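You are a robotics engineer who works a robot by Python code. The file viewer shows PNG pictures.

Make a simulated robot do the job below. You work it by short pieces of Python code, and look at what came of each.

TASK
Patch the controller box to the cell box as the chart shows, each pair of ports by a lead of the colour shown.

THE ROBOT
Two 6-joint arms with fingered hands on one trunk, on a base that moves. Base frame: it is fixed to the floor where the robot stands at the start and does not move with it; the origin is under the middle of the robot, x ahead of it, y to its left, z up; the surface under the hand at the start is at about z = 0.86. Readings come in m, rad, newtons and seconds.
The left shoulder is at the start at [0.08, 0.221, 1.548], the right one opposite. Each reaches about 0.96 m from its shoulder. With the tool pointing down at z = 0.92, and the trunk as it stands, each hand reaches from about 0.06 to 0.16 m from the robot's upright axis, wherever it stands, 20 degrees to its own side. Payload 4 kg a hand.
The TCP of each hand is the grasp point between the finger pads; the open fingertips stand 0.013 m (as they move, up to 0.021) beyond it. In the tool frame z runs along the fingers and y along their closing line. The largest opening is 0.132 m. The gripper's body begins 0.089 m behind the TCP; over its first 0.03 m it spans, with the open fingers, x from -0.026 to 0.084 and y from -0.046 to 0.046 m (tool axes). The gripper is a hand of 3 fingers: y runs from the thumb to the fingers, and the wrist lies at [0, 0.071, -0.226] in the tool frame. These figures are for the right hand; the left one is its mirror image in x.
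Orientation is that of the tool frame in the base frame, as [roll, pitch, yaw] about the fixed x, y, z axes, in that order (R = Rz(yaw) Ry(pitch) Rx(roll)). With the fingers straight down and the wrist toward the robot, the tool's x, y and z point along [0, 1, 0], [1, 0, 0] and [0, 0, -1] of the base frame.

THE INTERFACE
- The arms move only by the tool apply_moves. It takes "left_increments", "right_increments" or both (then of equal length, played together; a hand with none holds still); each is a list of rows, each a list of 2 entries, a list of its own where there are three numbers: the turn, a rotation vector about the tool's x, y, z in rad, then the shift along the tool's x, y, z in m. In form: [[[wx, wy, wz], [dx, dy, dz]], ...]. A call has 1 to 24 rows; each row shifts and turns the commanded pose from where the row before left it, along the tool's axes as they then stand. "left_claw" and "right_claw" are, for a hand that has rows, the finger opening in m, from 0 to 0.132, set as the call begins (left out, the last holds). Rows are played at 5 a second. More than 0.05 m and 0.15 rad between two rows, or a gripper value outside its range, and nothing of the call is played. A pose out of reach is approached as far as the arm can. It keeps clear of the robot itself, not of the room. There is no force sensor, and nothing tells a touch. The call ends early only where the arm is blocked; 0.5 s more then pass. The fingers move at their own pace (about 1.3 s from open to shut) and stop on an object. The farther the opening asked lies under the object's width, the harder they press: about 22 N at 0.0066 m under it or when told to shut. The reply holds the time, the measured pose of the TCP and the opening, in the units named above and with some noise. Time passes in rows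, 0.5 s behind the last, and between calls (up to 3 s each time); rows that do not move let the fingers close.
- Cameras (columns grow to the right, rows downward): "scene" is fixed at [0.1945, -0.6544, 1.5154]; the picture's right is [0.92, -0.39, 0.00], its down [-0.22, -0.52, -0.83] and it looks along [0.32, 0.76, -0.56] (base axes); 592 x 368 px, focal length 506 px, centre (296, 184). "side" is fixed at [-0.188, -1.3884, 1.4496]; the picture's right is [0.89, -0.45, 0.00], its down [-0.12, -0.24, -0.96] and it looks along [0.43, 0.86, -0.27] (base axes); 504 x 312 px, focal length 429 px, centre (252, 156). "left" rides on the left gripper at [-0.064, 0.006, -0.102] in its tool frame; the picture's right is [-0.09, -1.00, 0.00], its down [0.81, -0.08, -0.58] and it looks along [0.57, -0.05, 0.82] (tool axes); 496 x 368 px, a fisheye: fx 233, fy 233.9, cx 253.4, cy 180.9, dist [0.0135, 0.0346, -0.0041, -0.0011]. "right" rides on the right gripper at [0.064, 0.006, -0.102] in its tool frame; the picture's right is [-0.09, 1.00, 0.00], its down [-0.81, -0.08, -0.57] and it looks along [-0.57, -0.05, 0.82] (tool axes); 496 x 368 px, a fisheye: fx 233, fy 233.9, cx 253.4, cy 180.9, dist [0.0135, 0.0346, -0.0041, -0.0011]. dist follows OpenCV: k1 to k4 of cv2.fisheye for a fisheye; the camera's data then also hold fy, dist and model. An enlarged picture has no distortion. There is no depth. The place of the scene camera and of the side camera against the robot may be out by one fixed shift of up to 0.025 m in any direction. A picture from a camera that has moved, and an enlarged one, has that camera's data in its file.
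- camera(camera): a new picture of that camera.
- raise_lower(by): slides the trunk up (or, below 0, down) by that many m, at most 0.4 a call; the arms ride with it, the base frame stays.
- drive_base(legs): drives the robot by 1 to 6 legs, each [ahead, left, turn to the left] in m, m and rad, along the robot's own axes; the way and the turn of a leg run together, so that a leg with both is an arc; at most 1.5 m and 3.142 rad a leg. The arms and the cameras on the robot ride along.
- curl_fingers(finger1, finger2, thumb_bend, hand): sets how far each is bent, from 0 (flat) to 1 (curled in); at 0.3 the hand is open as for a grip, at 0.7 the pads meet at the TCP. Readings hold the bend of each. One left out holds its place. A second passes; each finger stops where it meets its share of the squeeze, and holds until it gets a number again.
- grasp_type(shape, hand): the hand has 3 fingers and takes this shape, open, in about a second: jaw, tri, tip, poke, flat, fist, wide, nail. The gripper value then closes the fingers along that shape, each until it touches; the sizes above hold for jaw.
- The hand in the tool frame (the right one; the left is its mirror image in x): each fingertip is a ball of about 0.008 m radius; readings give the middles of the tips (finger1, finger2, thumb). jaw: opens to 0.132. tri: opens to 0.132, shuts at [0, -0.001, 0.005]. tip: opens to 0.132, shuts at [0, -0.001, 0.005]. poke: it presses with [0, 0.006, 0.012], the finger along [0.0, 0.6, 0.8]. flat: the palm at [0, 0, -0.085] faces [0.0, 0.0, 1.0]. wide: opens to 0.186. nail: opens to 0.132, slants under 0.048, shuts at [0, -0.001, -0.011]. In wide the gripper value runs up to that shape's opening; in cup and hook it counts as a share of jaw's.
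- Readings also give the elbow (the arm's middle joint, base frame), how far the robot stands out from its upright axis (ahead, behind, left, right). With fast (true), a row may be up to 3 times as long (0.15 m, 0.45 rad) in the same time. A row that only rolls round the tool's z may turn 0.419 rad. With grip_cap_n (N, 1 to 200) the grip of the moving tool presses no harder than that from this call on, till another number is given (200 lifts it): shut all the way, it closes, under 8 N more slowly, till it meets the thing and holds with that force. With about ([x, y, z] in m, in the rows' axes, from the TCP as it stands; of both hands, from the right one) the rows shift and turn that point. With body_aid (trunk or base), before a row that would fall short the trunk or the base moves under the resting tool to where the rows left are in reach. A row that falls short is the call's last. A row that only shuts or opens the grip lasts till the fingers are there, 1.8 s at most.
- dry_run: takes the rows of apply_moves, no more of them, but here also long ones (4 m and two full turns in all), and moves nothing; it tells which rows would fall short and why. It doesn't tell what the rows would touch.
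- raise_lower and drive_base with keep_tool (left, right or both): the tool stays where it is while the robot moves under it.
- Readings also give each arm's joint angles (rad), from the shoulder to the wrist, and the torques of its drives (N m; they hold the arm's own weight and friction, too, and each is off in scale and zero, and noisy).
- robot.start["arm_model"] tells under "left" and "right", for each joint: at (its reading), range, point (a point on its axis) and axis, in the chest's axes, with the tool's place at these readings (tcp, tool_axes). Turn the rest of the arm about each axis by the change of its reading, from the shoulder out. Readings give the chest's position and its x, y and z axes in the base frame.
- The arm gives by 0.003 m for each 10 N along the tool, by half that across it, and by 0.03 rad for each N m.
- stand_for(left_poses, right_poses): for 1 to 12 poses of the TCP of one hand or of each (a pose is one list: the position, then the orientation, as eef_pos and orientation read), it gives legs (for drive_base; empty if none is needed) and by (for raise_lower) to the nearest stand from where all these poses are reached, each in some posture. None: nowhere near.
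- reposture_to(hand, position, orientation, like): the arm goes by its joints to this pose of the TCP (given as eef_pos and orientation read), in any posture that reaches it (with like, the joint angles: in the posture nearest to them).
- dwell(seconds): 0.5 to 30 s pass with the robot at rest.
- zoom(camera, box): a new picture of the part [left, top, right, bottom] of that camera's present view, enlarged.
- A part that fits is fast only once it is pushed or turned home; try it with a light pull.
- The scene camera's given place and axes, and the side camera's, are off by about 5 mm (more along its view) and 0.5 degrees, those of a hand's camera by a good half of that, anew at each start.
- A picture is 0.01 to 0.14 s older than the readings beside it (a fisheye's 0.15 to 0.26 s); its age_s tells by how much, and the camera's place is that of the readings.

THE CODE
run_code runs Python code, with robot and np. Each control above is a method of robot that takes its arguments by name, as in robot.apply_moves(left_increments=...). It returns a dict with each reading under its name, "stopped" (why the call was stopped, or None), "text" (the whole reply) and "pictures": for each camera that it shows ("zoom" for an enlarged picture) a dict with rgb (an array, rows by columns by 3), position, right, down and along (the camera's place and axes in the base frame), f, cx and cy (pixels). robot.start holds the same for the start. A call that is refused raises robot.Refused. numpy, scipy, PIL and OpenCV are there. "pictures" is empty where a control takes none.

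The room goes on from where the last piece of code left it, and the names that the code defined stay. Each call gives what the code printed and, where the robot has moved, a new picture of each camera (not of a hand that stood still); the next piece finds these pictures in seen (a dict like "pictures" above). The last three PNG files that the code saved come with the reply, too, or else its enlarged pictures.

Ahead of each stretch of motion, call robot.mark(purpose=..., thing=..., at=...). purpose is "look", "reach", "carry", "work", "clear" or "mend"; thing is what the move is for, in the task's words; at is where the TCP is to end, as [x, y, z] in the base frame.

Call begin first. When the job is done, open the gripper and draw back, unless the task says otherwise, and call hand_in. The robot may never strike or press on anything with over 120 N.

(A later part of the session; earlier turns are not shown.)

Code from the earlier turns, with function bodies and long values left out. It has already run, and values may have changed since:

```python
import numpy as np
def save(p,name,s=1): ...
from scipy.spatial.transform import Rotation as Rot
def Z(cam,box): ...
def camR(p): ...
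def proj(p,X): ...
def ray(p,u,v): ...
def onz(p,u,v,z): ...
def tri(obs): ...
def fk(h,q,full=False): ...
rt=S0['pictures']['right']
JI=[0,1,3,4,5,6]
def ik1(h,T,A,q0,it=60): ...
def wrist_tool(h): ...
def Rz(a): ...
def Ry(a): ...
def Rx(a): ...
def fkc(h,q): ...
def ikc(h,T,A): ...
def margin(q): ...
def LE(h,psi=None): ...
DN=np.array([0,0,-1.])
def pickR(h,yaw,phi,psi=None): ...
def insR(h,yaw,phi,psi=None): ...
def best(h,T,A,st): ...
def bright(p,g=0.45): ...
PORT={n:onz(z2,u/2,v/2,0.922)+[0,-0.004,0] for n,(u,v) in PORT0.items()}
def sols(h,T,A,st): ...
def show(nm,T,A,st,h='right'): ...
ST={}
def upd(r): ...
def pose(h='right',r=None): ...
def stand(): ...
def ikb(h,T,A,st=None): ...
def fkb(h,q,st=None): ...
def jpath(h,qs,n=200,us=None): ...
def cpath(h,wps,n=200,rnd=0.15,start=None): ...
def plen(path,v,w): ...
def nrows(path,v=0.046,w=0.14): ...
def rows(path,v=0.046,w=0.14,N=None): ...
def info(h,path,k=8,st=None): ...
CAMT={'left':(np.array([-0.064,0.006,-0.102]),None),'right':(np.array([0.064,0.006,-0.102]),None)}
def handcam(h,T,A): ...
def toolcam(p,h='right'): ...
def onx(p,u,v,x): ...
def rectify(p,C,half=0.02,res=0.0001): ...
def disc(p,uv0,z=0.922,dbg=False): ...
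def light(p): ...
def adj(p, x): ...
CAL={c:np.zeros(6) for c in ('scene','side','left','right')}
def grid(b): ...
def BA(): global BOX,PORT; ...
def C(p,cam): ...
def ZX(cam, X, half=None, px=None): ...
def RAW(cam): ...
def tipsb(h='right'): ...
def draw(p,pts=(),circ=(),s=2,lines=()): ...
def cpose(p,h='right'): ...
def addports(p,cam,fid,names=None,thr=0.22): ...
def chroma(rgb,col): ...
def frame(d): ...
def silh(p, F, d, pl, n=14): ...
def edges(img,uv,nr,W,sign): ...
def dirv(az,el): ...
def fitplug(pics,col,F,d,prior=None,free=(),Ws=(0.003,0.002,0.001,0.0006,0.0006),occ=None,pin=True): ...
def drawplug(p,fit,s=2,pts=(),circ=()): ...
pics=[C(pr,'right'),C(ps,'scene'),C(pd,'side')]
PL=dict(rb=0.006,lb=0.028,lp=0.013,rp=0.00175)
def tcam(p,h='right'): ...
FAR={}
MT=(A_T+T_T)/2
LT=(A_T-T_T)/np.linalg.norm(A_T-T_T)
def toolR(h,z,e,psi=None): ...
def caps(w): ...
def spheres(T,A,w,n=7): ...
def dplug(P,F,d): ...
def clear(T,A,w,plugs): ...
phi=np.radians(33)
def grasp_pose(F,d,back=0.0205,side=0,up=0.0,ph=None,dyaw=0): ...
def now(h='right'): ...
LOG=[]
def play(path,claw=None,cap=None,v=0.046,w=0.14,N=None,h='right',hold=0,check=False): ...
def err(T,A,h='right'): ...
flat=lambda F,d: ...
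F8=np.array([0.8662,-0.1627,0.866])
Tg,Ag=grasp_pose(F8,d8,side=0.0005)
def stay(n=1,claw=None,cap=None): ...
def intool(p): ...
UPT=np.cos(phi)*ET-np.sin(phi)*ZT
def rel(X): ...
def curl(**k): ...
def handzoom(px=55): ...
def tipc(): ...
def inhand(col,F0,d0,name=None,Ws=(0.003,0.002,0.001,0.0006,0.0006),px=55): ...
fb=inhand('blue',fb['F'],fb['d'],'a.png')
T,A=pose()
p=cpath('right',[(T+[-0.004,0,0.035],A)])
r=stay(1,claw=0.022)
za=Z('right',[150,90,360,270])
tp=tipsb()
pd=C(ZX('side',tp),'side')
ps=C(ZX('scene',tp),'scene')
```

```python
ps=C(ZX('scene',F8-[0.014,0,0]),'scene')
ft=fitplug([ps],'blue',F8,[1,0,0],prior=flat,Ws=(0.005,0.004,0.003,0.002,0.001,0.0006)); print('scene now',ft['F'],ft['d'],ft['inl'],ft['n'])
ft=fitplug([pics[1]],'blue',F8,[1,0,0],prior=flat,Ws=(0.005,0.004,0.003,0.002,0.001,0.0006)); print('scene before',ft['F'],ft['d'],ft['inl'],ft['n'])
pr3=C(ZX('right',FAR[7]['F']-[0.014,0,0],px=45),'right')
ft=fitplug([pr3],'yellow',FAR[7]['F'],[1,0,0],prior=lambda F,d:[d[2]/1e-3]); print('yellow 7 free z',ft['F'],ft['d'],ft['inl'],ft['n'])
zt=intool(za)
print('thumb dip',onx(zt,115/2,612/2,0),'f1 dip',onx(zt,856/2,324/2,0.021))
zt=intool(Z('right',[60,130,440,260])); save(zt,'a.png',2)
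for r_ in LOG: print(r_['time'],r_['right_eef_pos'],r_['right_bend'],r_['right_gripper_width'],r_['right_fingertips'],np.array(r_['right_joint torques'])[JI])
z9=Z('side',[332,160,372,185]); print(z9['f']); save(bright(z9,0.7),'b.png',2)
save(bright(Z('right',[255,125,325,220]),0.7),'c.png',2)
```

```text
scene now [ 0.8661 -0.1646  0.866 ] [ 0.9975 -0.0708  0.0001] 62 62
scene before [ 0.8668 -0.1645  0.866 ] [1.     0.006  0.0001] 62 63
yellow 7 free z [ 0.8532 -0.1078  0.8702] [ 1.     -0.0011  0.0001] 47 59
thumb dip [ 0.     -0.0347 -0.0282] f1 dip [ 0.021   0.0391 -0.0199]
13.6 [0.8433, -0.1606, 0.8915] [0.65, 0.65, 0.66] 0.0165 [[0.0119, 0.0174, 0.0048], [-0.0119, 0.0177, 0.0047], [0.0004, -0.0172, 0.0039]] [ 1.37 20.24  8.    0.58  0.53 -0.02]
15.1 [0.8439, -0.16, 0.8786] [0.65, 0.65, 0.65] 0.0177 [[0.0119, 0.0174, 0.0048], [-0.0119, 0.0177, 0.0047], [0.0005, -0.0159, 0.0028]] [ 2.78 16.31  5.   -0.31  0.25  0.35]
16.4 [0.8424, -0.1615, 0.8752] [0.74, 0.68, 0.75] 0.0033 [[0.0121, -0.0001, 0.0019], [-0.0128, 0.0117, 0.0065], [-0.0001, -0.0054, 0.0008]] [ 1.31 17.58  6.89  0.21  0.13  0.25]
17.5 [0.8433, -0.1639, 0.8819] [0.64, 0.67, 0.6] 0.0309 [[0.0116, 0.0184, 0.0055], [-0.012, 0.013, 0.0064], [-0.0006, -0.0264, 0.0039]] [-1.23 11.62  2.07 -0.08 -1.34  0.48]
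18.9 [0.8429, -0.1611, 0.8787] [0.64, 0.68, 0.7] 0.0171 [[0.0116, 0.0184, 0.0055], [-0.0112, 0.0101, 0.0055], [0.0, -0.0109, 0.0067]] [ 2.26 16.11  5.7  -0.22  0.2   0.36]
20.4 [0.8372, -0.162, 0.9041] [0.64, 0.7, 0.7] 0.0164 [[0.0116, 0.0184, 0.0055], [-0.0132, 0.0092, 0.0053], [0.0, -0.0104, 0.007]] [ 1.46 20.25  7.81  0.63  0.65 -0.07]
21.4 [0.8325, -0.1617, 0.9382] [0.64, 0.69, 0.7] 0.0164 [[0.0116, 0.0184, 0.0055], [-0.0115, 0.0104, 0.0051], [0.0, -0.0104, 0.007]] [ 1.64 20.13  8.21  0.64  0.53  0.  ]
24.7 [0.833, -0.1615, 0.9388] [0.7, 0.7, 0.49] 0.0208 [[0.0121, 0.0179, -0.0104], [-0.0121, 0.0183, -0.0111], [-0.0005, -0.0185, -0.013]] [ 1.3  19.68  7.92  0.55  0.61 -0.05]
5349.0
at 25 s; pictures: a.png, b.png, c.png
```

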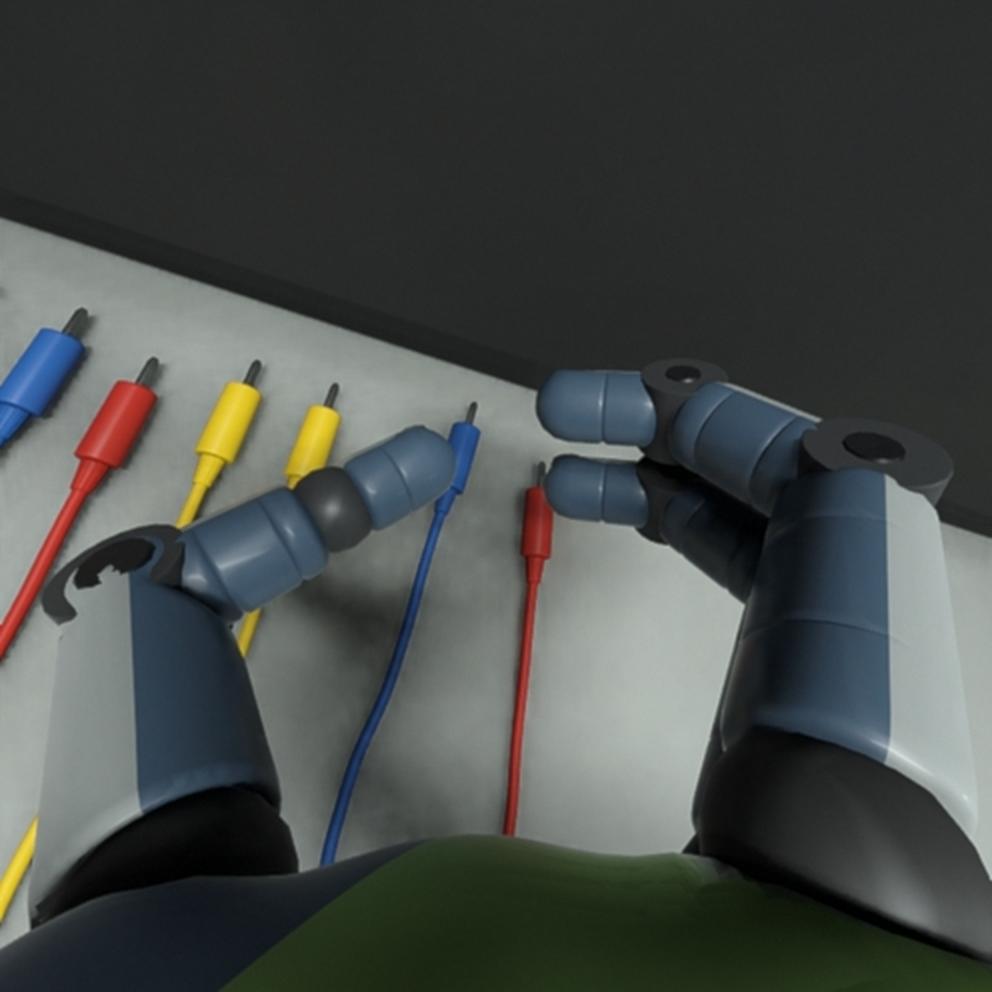

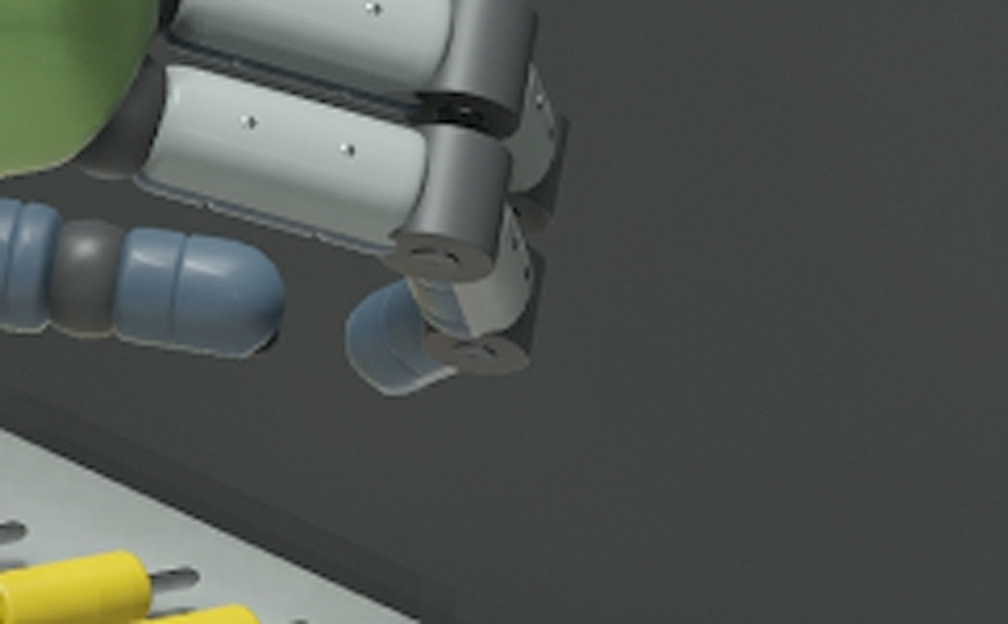

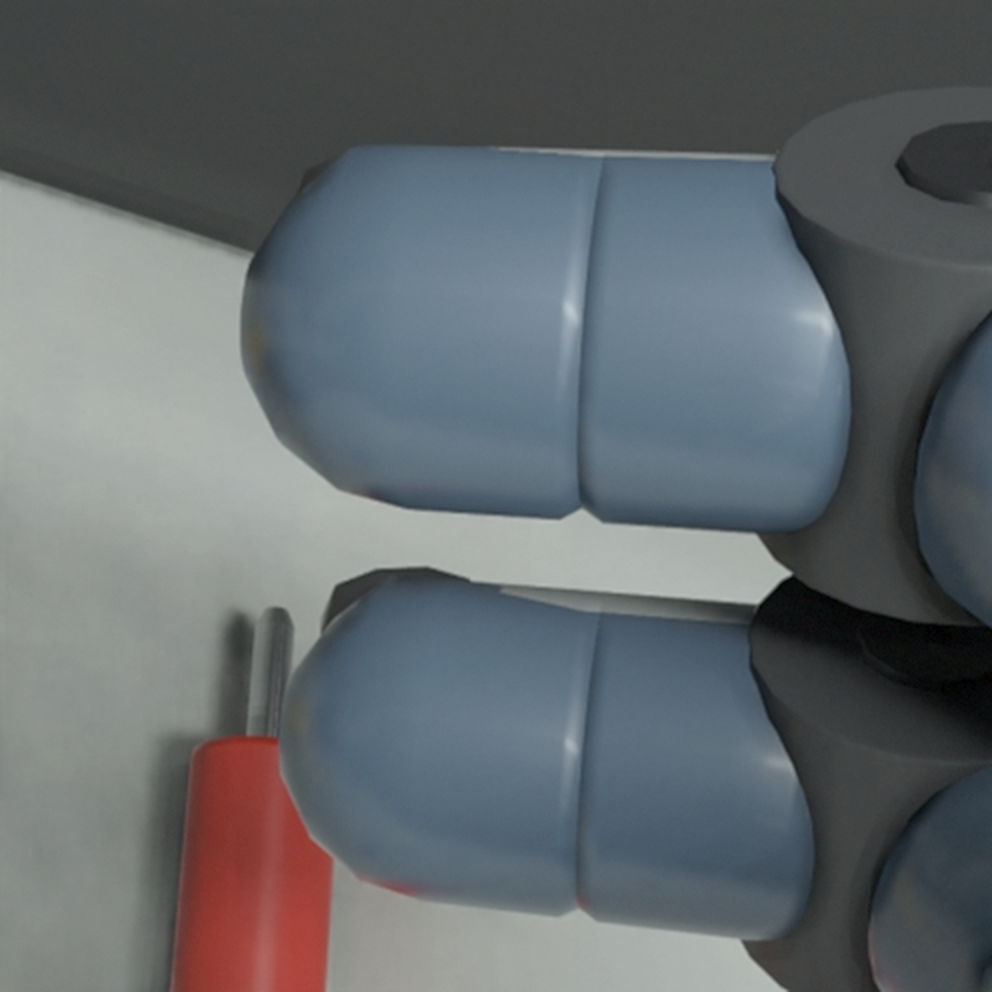

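```python
cam0=tcam(rt); dray=(MT-cam0['position']); dray/=np.linalg.norm(dray)
CAL['right'][:3]+=CAMT['right'][1]@dray*0.003; print(CAL['right'])
A_T=np.array([-0.012,0.0125,0.0052]); T_T=np.array([0,-0.0135,0.0040]); MT=(A_T+T_T)/2
LT=(A_T-T_T)/np.linalg.norm(A_T-T_T); ZT=np.array([0,0,1.])-LT*LT[2]; ZT/=np.linalg.norm(ZT); ET=np.cross(LT,ZT)
PT=np.sin(phi)*ET+np.cos(phi)*ZT; UPT=np.cos(phi)*ET-np.sin(phi)*ZT
def grasp_pose(F,d,back=0.0205,side=0,up=0.0,ph=None,dyaw=0,roll=np.radians(2)):
    yaw=np.arctan2(d[1],d[0]); dh=np.array([np.cos(yaw),np.sin(yaw),0]); A=Rot.from_rotvec(dh*roll).as_matrix()@pickR('right',yaw+dyaw,phi if ph is None else ph)
    M=np.array(F)-back*dh+side*np.array([-dh[1],dh[0],0]); M[2]=0.8685+up
    return M-A@MT,A
F8=np.array([0.8655,-0.1628,0.866]); d8=np.array([0.9975,-0.0708,0])
Tg,Ag=grasp_pose(F8,d8,side=0.001,up=-0.002,dyaw=0.03); print(Tg+Ag@A_T,Tg+Ag@T_T, clear(Tg,Ag,0.016,{8:(F8,d8),9:(FAR[9]['F'],FAR[9]['d'])}))
robot.mark(purpose='reach',thing='blue lead, far plug',at=Tg.tolist())
r=upd(robot.grasp_type(shape='tip',hand='right'))
r=stay(1,claw=0.016)
def both(h='right'):
    t,a=now(h); t2,a2=pose(h); return (t+t2)/2,Rot.from_matrix([a,a2]).mean().as_matrix()
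p=cpath('right',[(Tg+[0,0,0.018],Ag)],start=both()); r=play(p,v=0.025); err(Tg+[0,0,0.018],Ag)
pa=intool(handzoom()); fa=fitplug([pa],'blue',MT+0.0205*PT-0.0185*UPT,PT,prior=lambda F,d:[(d@UPT)/0.003],occ=[(t,0.0095) for t,_ in tipc()]); print(rel(fa['F']),fa['d']@np.c_[PT,LT,UPT],fa['inl'],fa['n']); save(drawplug(pa,fa,circ=tipc()),'a.png')
print(r['right_fingertips'],r['right_joint torques'])
```

```text
[ 0.0029  0.0014  0.0032 -0.0007  0.0013 -0.0012]
[ 0.8445 -0.1747  0.866 ] [ 0.8457 -0.146   0.867 ] {8: ('A0', 2.5), 9: ('A0', 0.6), 'table': ('T0', -2.8)}
err mm [-1.86  0.42 -1.18] deg [-0.08  0.11  0.17] read-cam [-0.5 -1.   1.9] w 0.0163 q [ 0.262  0.649  1.056  0.782 -1.272  0.557] chest [0.0053, 0.1637, 1.3098]
[ 21.37   2.56 -18.46] [0.9998 0.0194 0.0007] 59 66
[[0.0114, 0.0145, 0.0054], [-0.012, 0.0157, 0.0052], [0.0006, -0.0172, 0.0028]] [1.36, 19.69, -1.21, 7.78, 0.61, 0.68, -0.06]
at 29 s; pictures: scene, right, side, a.png
```

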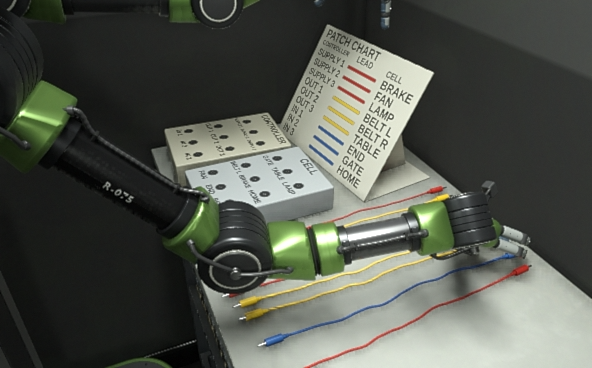

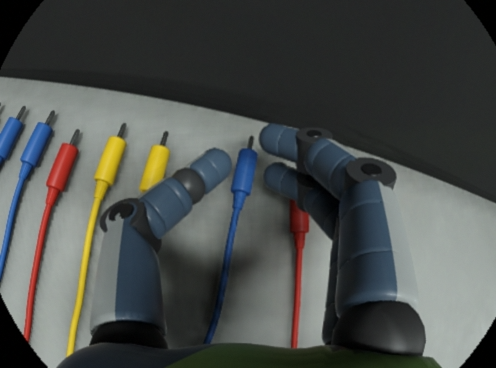

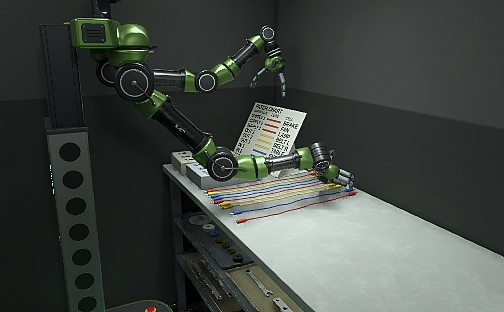

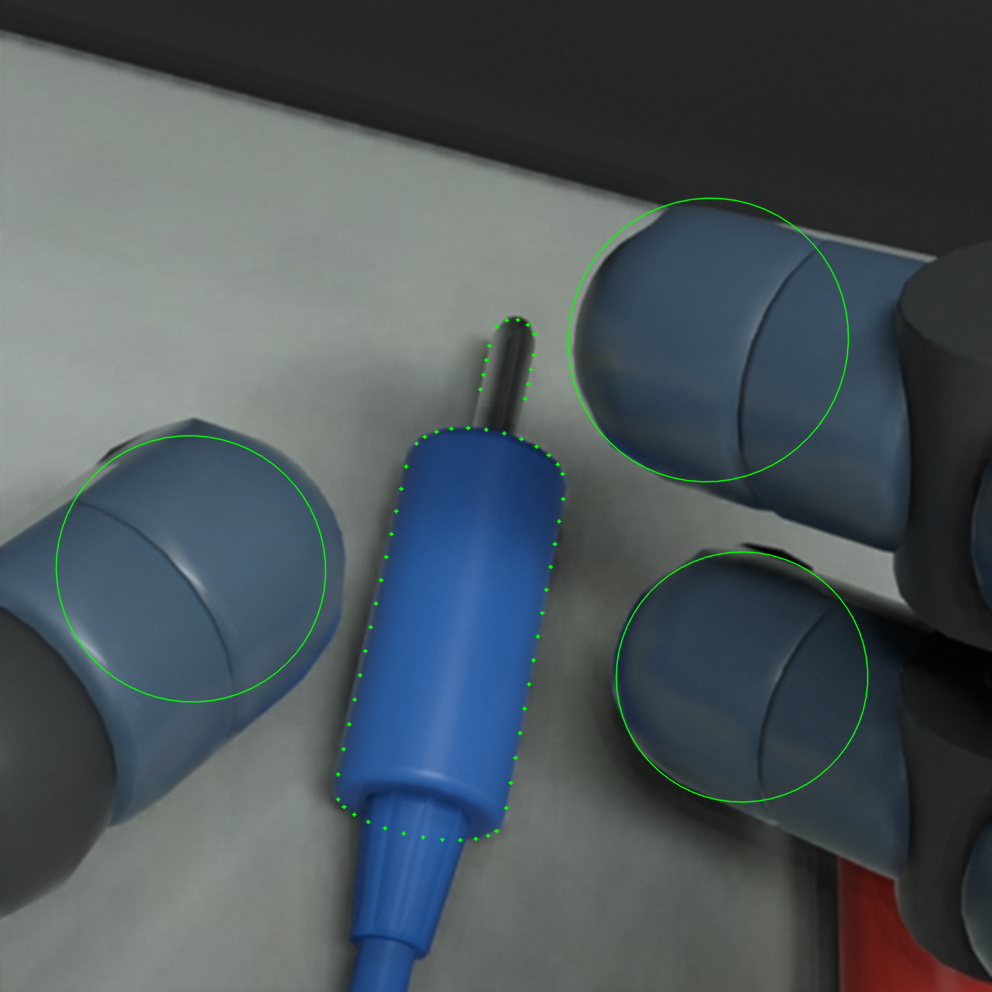

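```python
def rel_move(dw,v=0.01,claw=None,cap=None,N=None,hold=0):
    T,A=both(); return play(cpath('right',[(T+np.array(dw),A)],start=(T,A)),v=v,claw=claw,cap=cap,N=N,hold=hold)
def tq(r=None): r=ST if r is None else r; return np.array(r['right_joint torques'])[JI]
def flatfit(col,F0,name=None,sig=0.003):
    pa=intool(handzoom()); f=fitplug([pa],col,F0,PT,prior=lambda F,d:[(d@UPT)/sig],occ=[(t,0.0105) for t,_ in tipc()])
    print('plug',rel(f['F']),np.degrees([f['d']@LT,f['d']@UPT]).round(1),f['inl'],f['n'],'tips',rel(ST['right_fingertips']).round(1).tolist(),'z',ST['right_eef_pos'][2],'tq',tq(),'w',ST['right_gripper_width'])
    if name: save(drawplug(pa,f,circ=tipc()),name)
    return f
r=rel_move([0.0008,-0.0009,-0.0185],v=0.007)
fa=flatfit('blue',MT+0.0205*PT+0.001*LT-0.004*UPT,'a.png')
r=stay(1,claw=0.004,cap=5)
fb=flatfit('blue',fa['F'],'b.png')
```

```text
plug [19.47  2.85 -3.18] [ 1.4 -0.1] 33 35 tips [[12.5, 6.4, 18.2], [0.6, 17.2, 1.2], [-1.0, -15.0, -0.2]] z 0.8766 tq [ 1.65 17.13  5.55  0.03  0.25  0.23] w 0.0159
plug [18.92  1.2  -1.72] [ 1.1 -0. ] 14 14 tips [[10.1, 0.5, 18.2], [0.5, 13.9, 0.3], [0.6, -11.7, 1.7]] z 0.8768 tq [ 1.85 16.44  5.81  0.    0.09  0.35] w 0.0063
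at 32 s; pictures: scene, right, side, a.png, b.png
```

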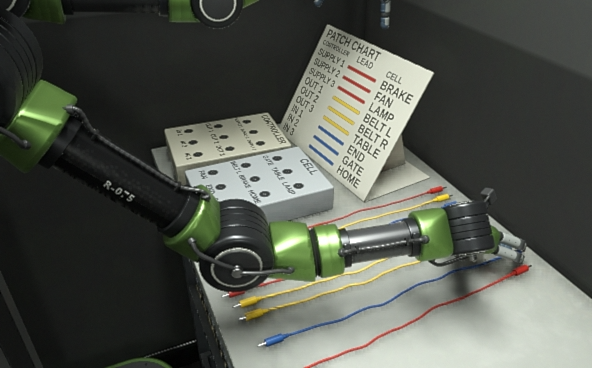

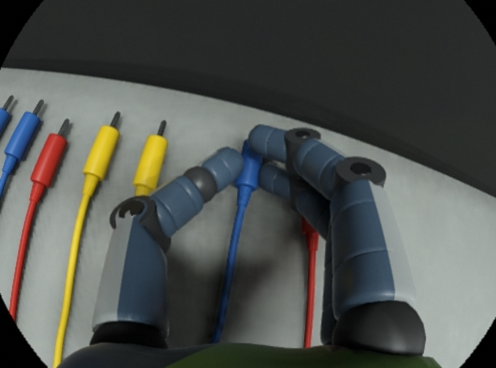

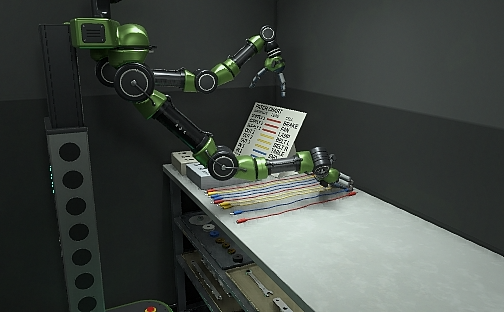

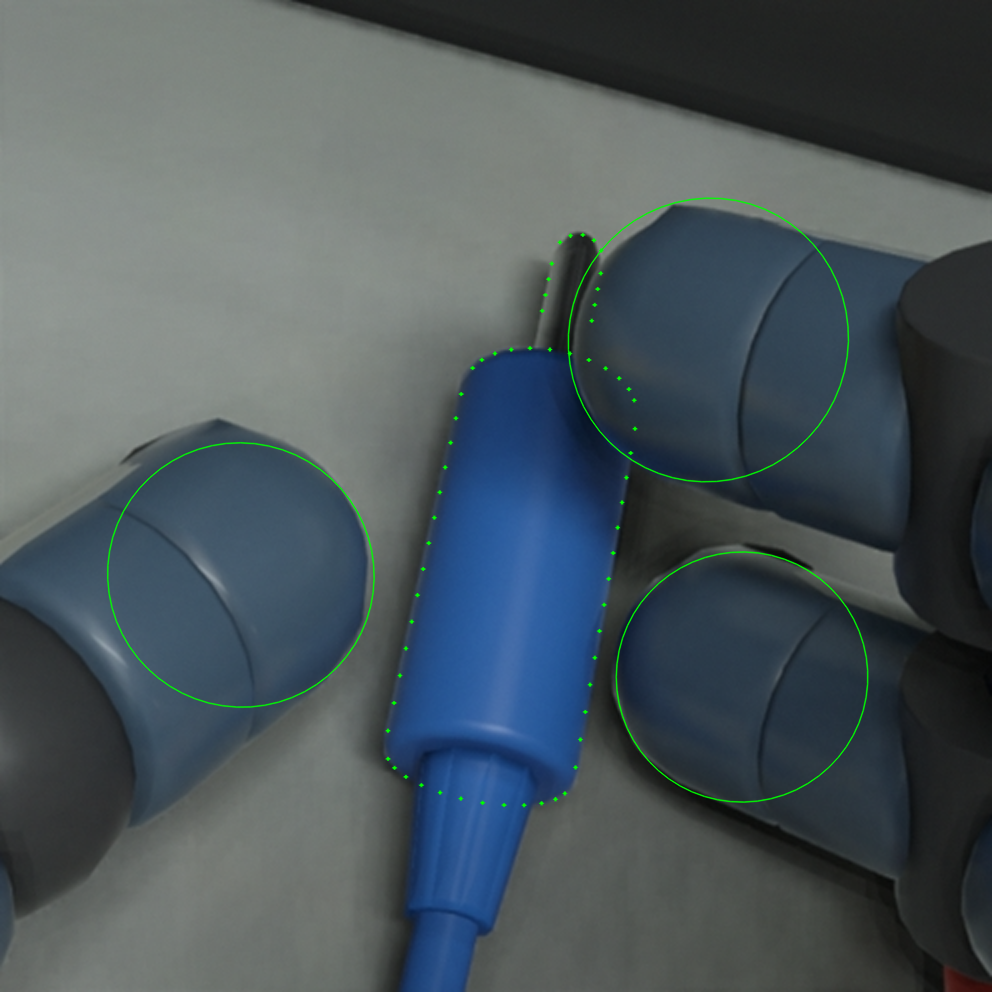

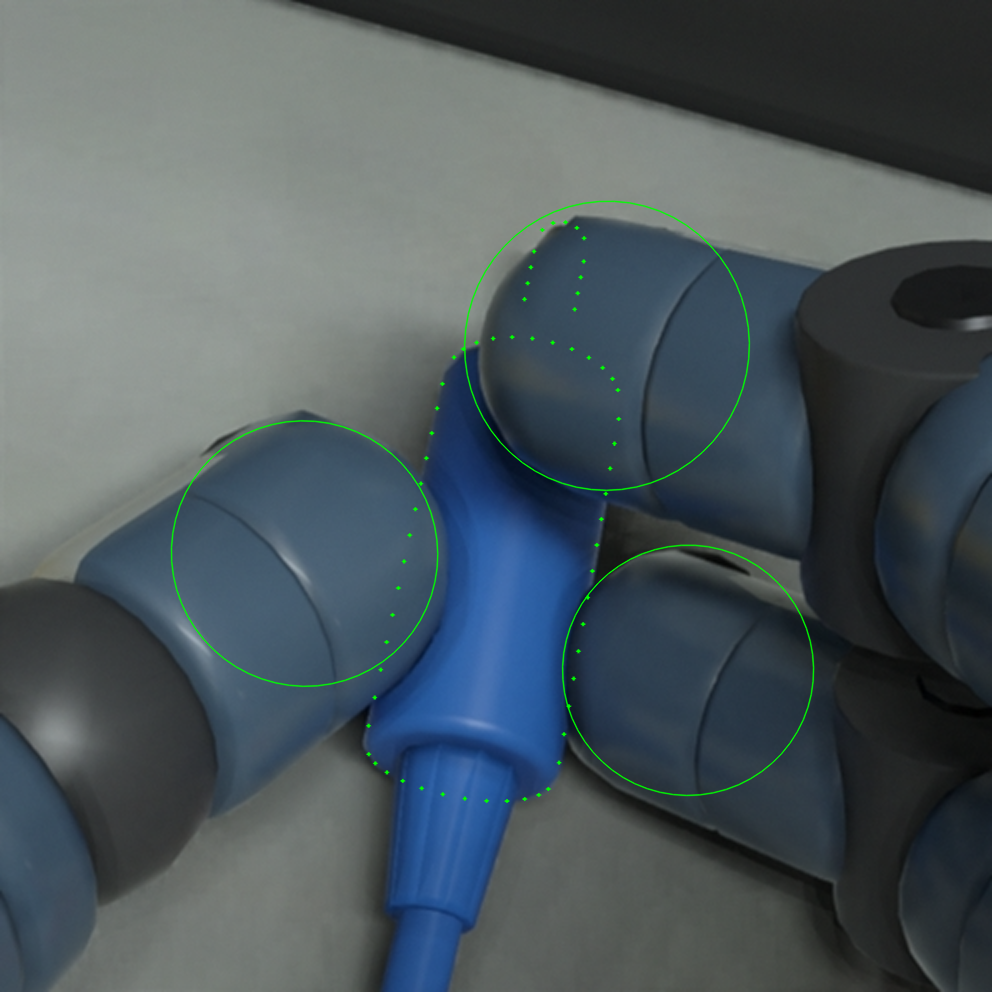

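```python
robot.mark(purpose='carry',thing='blue lead, far plug to HOME',at=(PORT['HOME']+[0,0,0.06]).tolist())
r=rel_move([0,0,0.016],v=0.006)
pa=intool(handzoom()); save(drawplug(pa,fb,circ=tipc()),'a.png'); print(rel(ST['right_fingertips']).round(1).tolist(),ST['right_eef_pos'],tq(),ST['right_gripper_width'])
pd=C(ZX('side',F8),'side'); save(pd,'b.png',2)
```

```text
[[12.0, 1.0, 16.8], [0.5, 13.9, 0.3], [0.1, -12.0, 1.2]] [0.8433, -0.1581, 0.8884] [ 1.48 20.43  8.24  0.51  0.52 -0.01] 0.0052
at 33 s; pictures: scene, right, side, a.png, b.png
```

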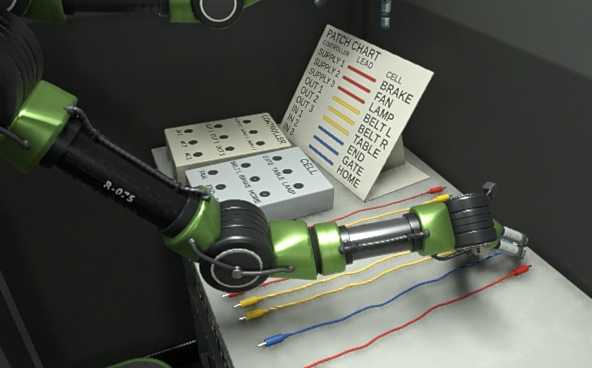

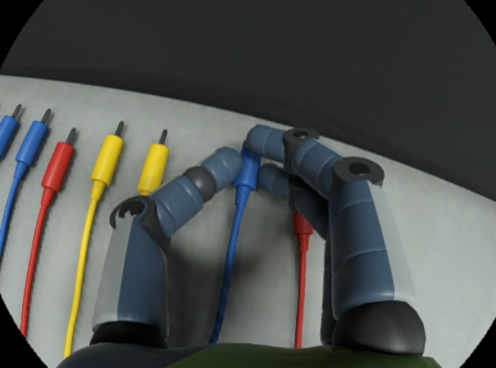

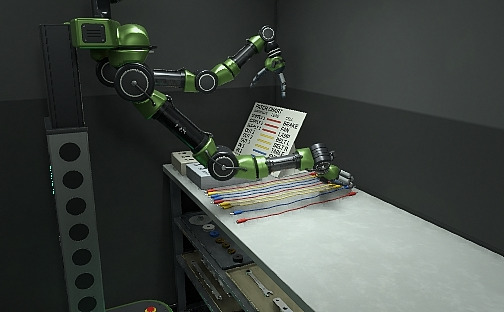

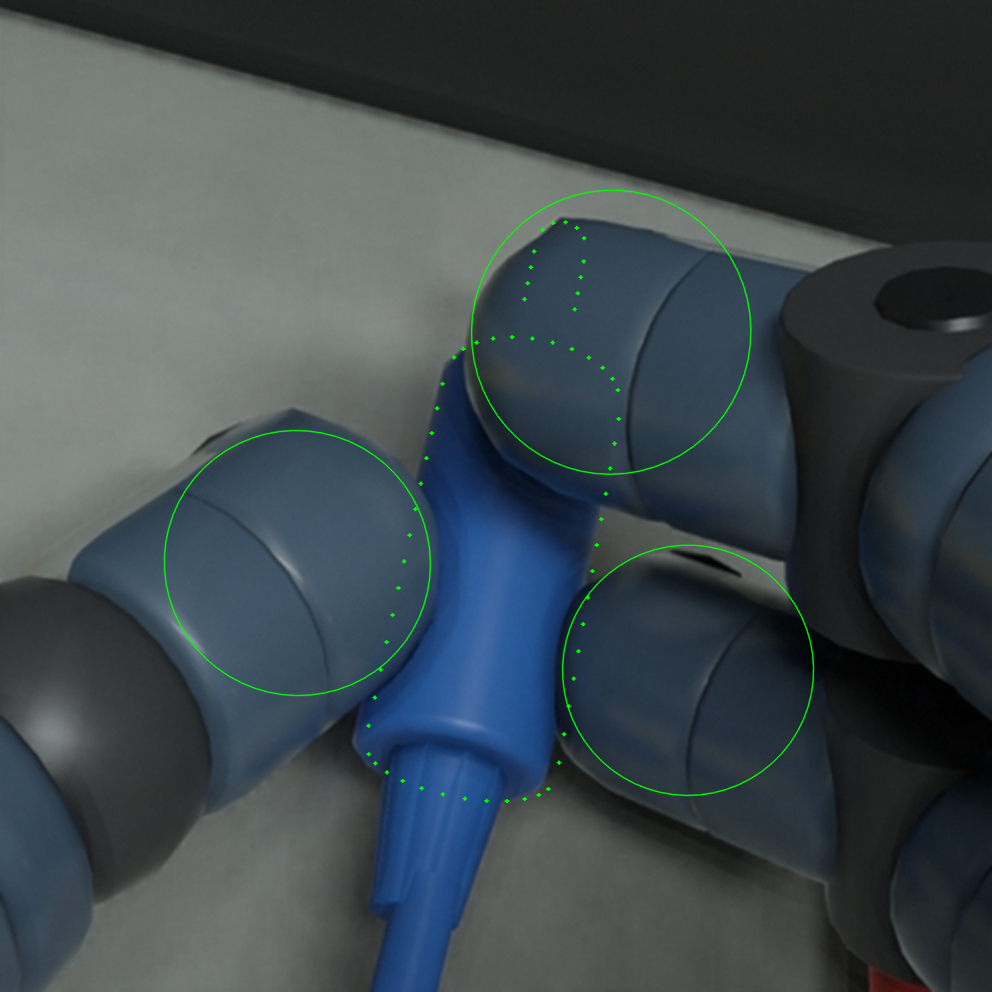

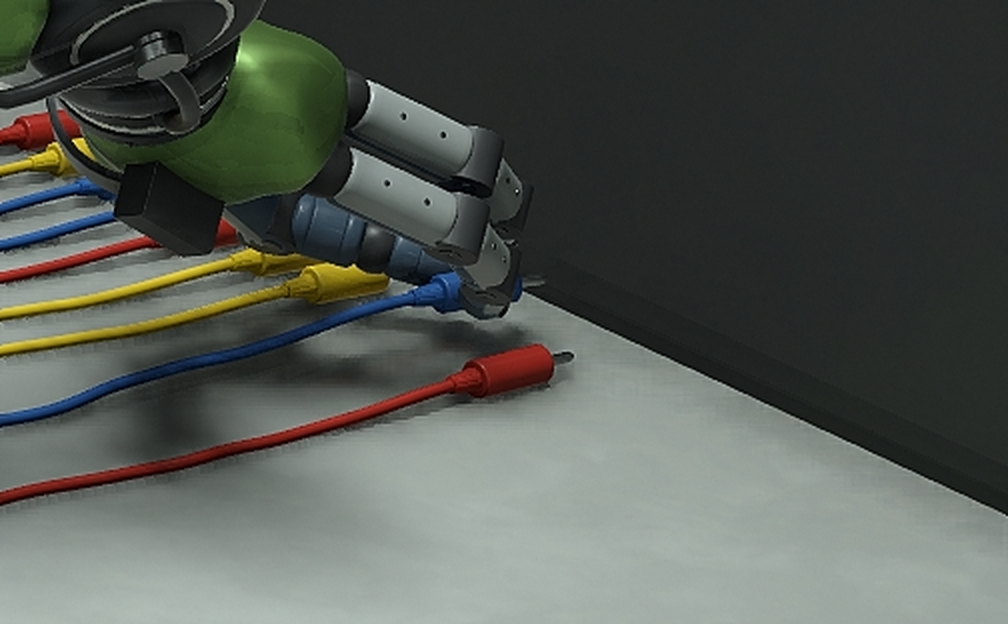

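```python
p0=pa
r=upd(robot.dwell(seconds=4)); print(r['right_gripper_width'],r['right_bend'])
pa=intool(handzoom()); 
im=np.dstack([p0['rgb'][...,2],pa['rgb'][...,2],pa['rgb'][...,2]]); save(im,'a.png',2)
```

```text
0.0059 [0.7, 0.68, 0.68]
at 37 s; pictures: scene, side, a.png
```

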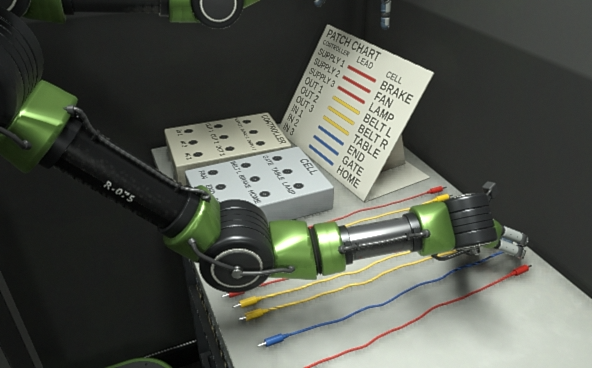

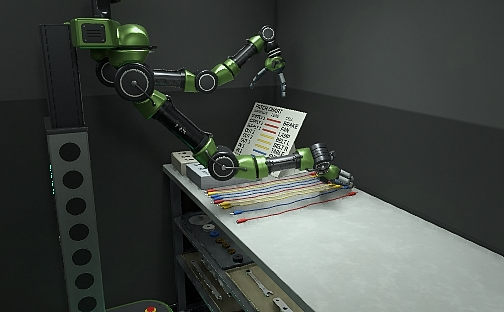

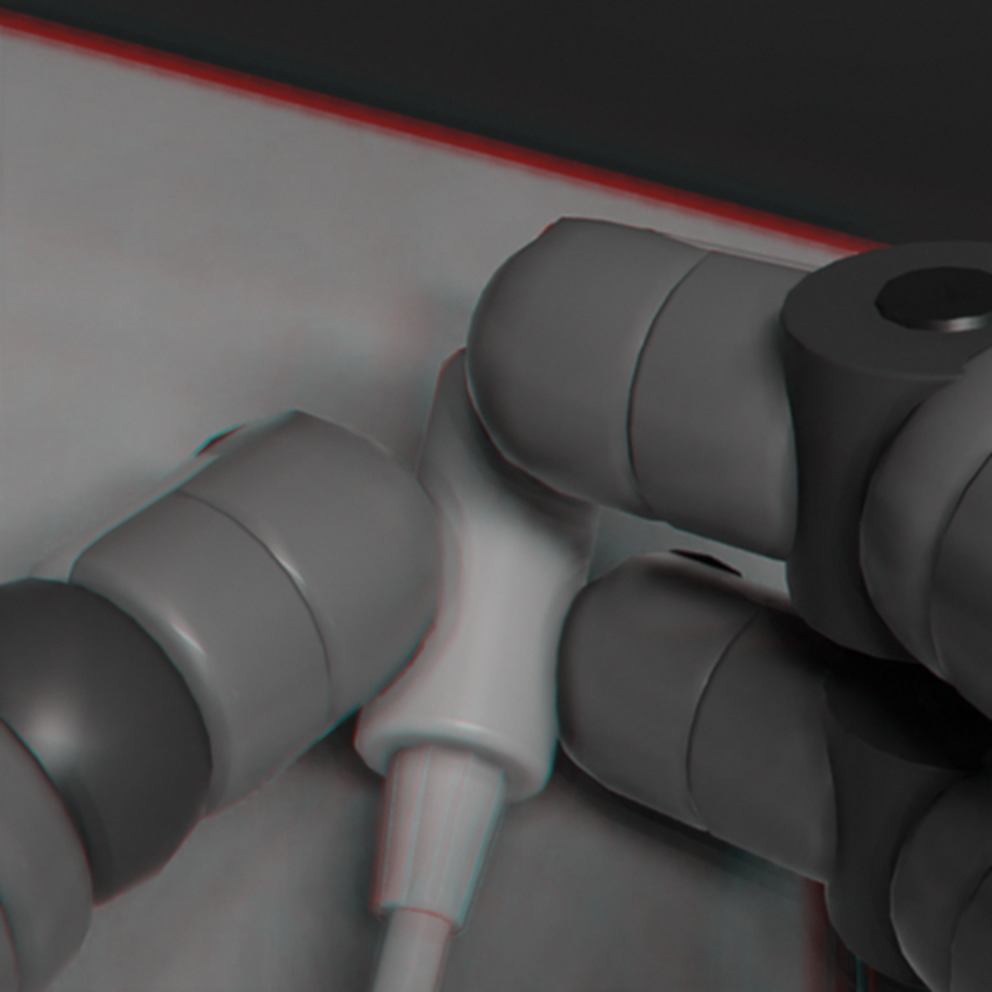

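```python
r=curl(finger1=0.625)
fb=inhand('blue',fb['F'],fb['d'],'a.png')
```

```text
bend [0.68, 0.68, 0.68] tips rel [[11.89, 3.37, 18.56], [-0.58, 12.55, 0.07], [0.18, -11.99, 1.19]] w 0.0112
in hand [18.23  0.29 -2.07] dir deg (lat,up) [ 1.9 -4.5] tip [31.18  0.72 -3.09] 23 24
at 38 s; pictures: scene, right, side, a.png
```

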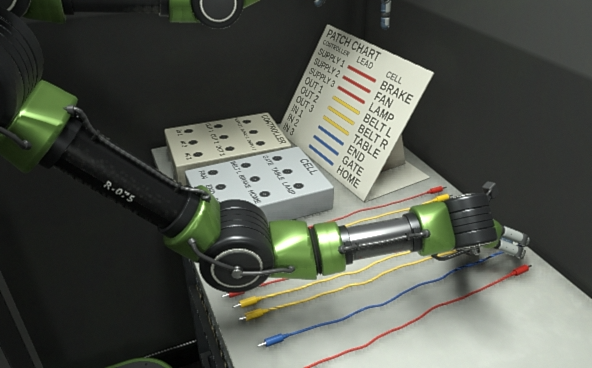

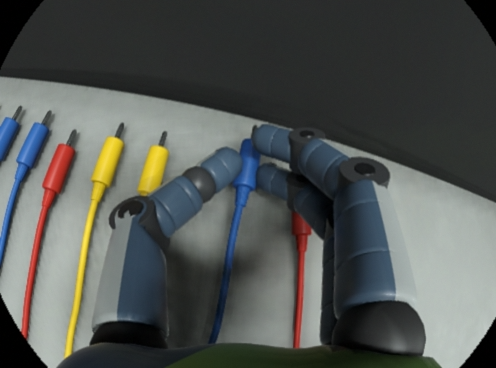

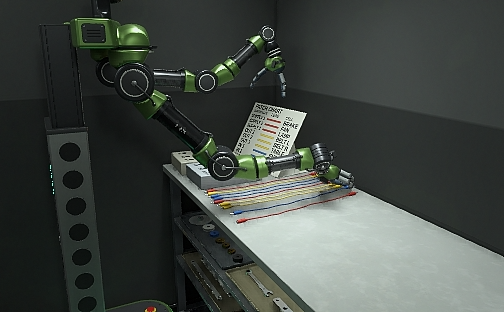

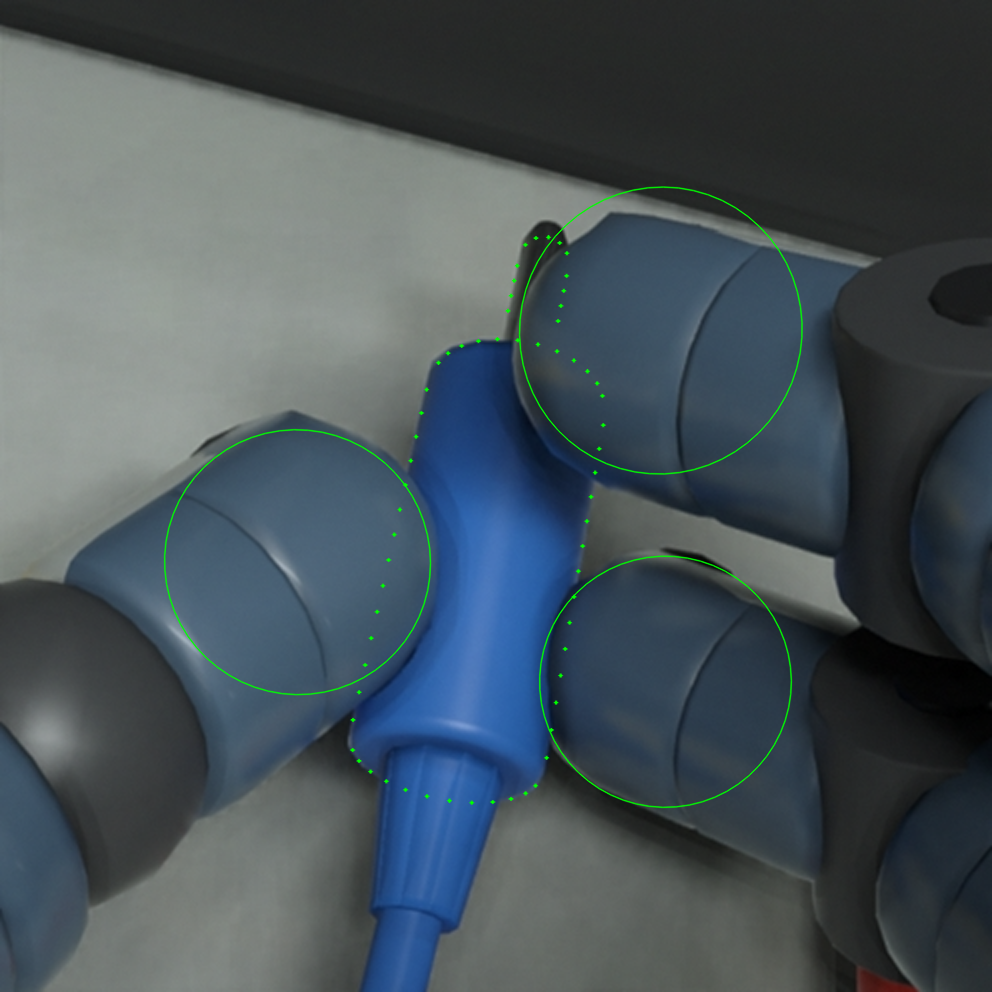

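```python
fb=inhand('blue',fb['F'],fb['d'],'a.png')
```

```text
in hand [18.29  0.3  -2.13] dir deg (lat,up) [ 1.8 -4.3] tip [31.25  0.72 -3.1 ] 22 24
at 38 s; pictures: a.png
```

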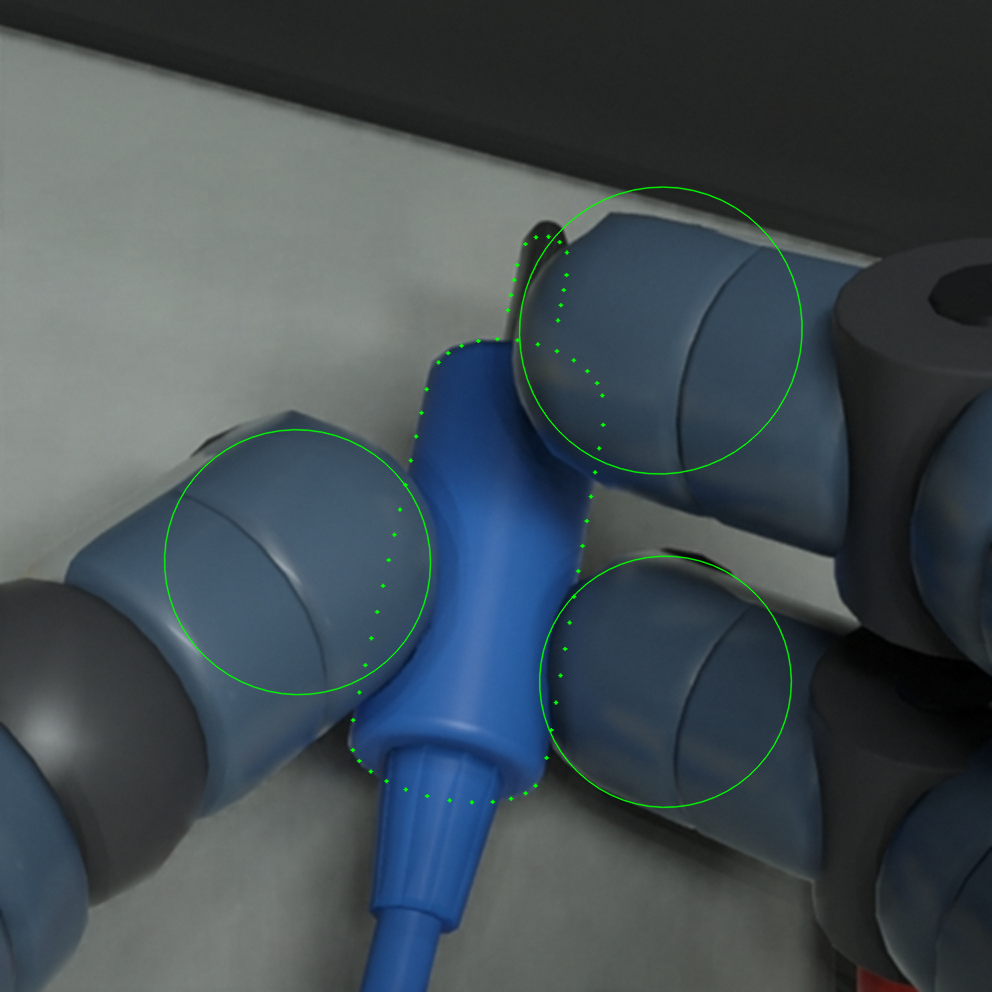

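```python
def arm_ok(path,st=None,w=0.01):
    mm=9;ez=9;low=9;wy=-9
    for t,a in path[::4]:
        q=ikb('right',t,a,st)
        if q is None: return 'unreachable'
        mm=min(mm,margin(q)); _,_,E,W=fkb('right',q,st)
        if E[0]>0.2: ez=min(ez,E[2])
        P,R,N=spheres(t,a,w,3); low=min(low,(P[:,2]-R).min()); wy=max(wy,(P[:,1]+R).max())
    return 'margin %.2f elbow z %.2f lowest %.3f ymax %.2f'%(mm,ez,low,wy)
def ins_pose(port,yaw,F,d,h_tip):
    # tool pose that stands the plug (F,d in the tool frame) upright with its pin tip h_tip over the port
    A=insR('right',yaw,phi); dw=A@d; ax=np.cross(dw,DN); A=Rot.from_rotvec(ax/max(np.linalg.norm(ax),1e-9)*np.arccos(np.clip(dw@DN,-1,1))).as_matrix()@A
    return np.array(port)+[0,0,h_tip]-A@(F+d*PL['lp']),A
st0=stand(); stH=(st0[0],st0[1],st0[2],st0[3]+0.2)
Fh=MT+0.0185*PT-0.002*UPT; dh=PT
Ti,Ai=ins_pose(PORT['HOME'],np.radians(15),Fh,dh,0.02); qi=ikb('right',Ti,Ai,stH); print(Ti,qi)
q0=np.array(ST['right_joint angles'])
qm=0.45*q0+0.55*qi; tm,am,_,_=fkb('right',qm); print(tm,am@PT)
Tm=np.array([0.60,-0.06,0.965]); 
T,A=both()
p1=cpath('right',[(T+[-0.03,0,0.05],Rot.from_matrix([A,A,A,A,A,A,A,am]).mean().as_matrix()),(Tm,am)],start=(T,A)); info('right',p1,6); print(arm_ok(p1),nrows(p1))
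p2=cpath('right',[(Ti+[0,-0.01,0.05],Ai),(Ti,Ai)],start=(Tm+[0,0,0.2],am)); info('right',p2,6,stH); print(arm_ok(p2,stH),nrows(p2))
```

```text
[0.4605 0.1274 0.9725] [-0.7276 -0.2211  0.      1.9413 -0.9564 -1.3124 -1.2798]
[0.6634 0.1218 0.7849] [ 0.3701  0.8218 -0.4333]
[ 0.845 -0.158  0.888] z [ 0.84 -0.06 -0.54] ([0.26, 0.67, 1.0, 0.79, -1.25, 0.54], 0.65, [0.33, -0.12, 1.04], [0.67, -0.21, 1.04])
[ 0.79  -0.147  0.941] z [ 0.87  0.02 -0.49] ([0.27, 0.53, 1.4, 0.65, -1.55, 0.41], 0.46, [0.29, -0.12, 1.0], [0.62, -0.2, 1.09])
[ 0.742 -0.125  0.947] z [ 0.89  0.12 -0.45] ([0.26, 0.42, 1.61, 0.51, -1.7, 0.12], 0.31, [0.26, -0.1, 0.98], [0.57, -0.19, 1.1])
[ 0.695 -0.104  0.953] z [ 0.87  0.23 -0.43] ([0.24, 0.32, 1.81, 0.35, -1.8, -0.21], 0.21, [0.23, -0.09, 0.96], [0.53, -0.16, 1.11])
[ 0.647 -0.082  0.959] z [ 0.83  0.34 -0.45] ([0.2, 0.22, 1.98, 0.18, -1.84, -0.55], 0.17, [0.2, -0.08, 0.95], [0.49, -0.14, 1.12])
[ 0.6   -0.06   0.965] z [ 0.76  0.41 -0.5 ] ([0.15, 0.13, 2.15, 0.02, -1.83, -0.9], 0.18, [0.16, -0.07, 0.94], [0.44, -0.11, 1.14])
margin 0.16 elbow z 0.95 lowest 0.873 ymax -0.03 15
[ 0.6   -0.06   1.165] z [ 0.76  0.41 -0.5 ] ([0.15, 0.13, 2.15, 0.02, -1.83, -0.9], 0.18, [0.16, -0.07, 1.14], [0.44, -0.11, 1.34])
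[ 0.57  -0.022  1.134] z [ 0.69  0.42 -0.59] ([0.02, 0.02, 2.2, -0.17, -1.71, -1.1], 0.3, [0.12, -0.06, 1.13], [0.42, -0.06, 1.31])
[0.539 0.018 1.103] z [ 0.62  0.39 -0.68] ([-0.16, -0.08, 2.23, -0.38, -1.58, -1.25], 0.34, [0.09, -0.06, 1.13], [0.39, -0.01, 1.29])
[0.508 0.057 1.071] z [ 0.56  0.33 -0.76] ([-0.36, -0.16, 2.21, -0.59, -1.47, -1.33], 0.36, [0.06, -0.07, 1.13], [0.36, 0.05, 1.25])
[0.477 0.096 1.04 ] z [ 0.53  0.24 -0.82] ([-0.58, -0.21, 2.14, -0.81, -1.4, -1.39], 0.42, [0.04, -0.08, 1.13], [0.32, 0.1, 1.22])
[0.46  0.127 0.973] z [ 0.51  0.18 -0.84] ([-0.73, -0.22, 1.94, -0.96, -1.31, -1.28], 0.62, [0.05, -0.09, 1.13], [0.3, 0.14, 1.15])
margin 0.18 elbow z 9.00 lowest 0.959 ymax 0.20 13
at 38 s; pictures: none, as the robot has not moved
```

```python
robot.mark(purpose='carry',thing='blue lead, far plug to HOME',at=Ti.tolist())
r=play(p1,check=True); err(Tm,am); print(r['right_bend'],r['right_gripper_width'])
fb=inhand('blue',fb['F'],fb['d'],'a.png')
if fb['inl']>15:
    r=upd(robot.raise_lower(by=0.2)); print(r['stopped'],r['chest position'],r['right_eef_pos'],r['right_bend'])
    fb=inhand('blue',fb['F'],fb['d'],'b.png')
```

```text
err mm [0.88 0.47 1.17] deg [-0.1  -0.08 -0.04] read-cam [-0.6 -0.3  0.3] w 0.0116 q [ 0.155  0.122  2.168  0.024 -1.834 -0.897] chest [0.0039, 0.1628, 1.308]
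[0.67, 0.68, 0.68] 0.0116
in hand [19.1   0.98 -1.71] dir deg (lat,up) [2.3 3.3] tip [32.07  1.51 -0.97] 26 33
None [0.0049, 0.1637, 1.5063] [0.5999, -0.0608, 1.1649] [0.67, 0.69, 0.68]
in hand [17.17  1.81 -1.31] dir deg (lat,up) [ 8.  -6.5] tip [29.95  3.63 -2.77] 21 27
at 45 s; pictures: scene, right, left, side, a.png, b.png
```

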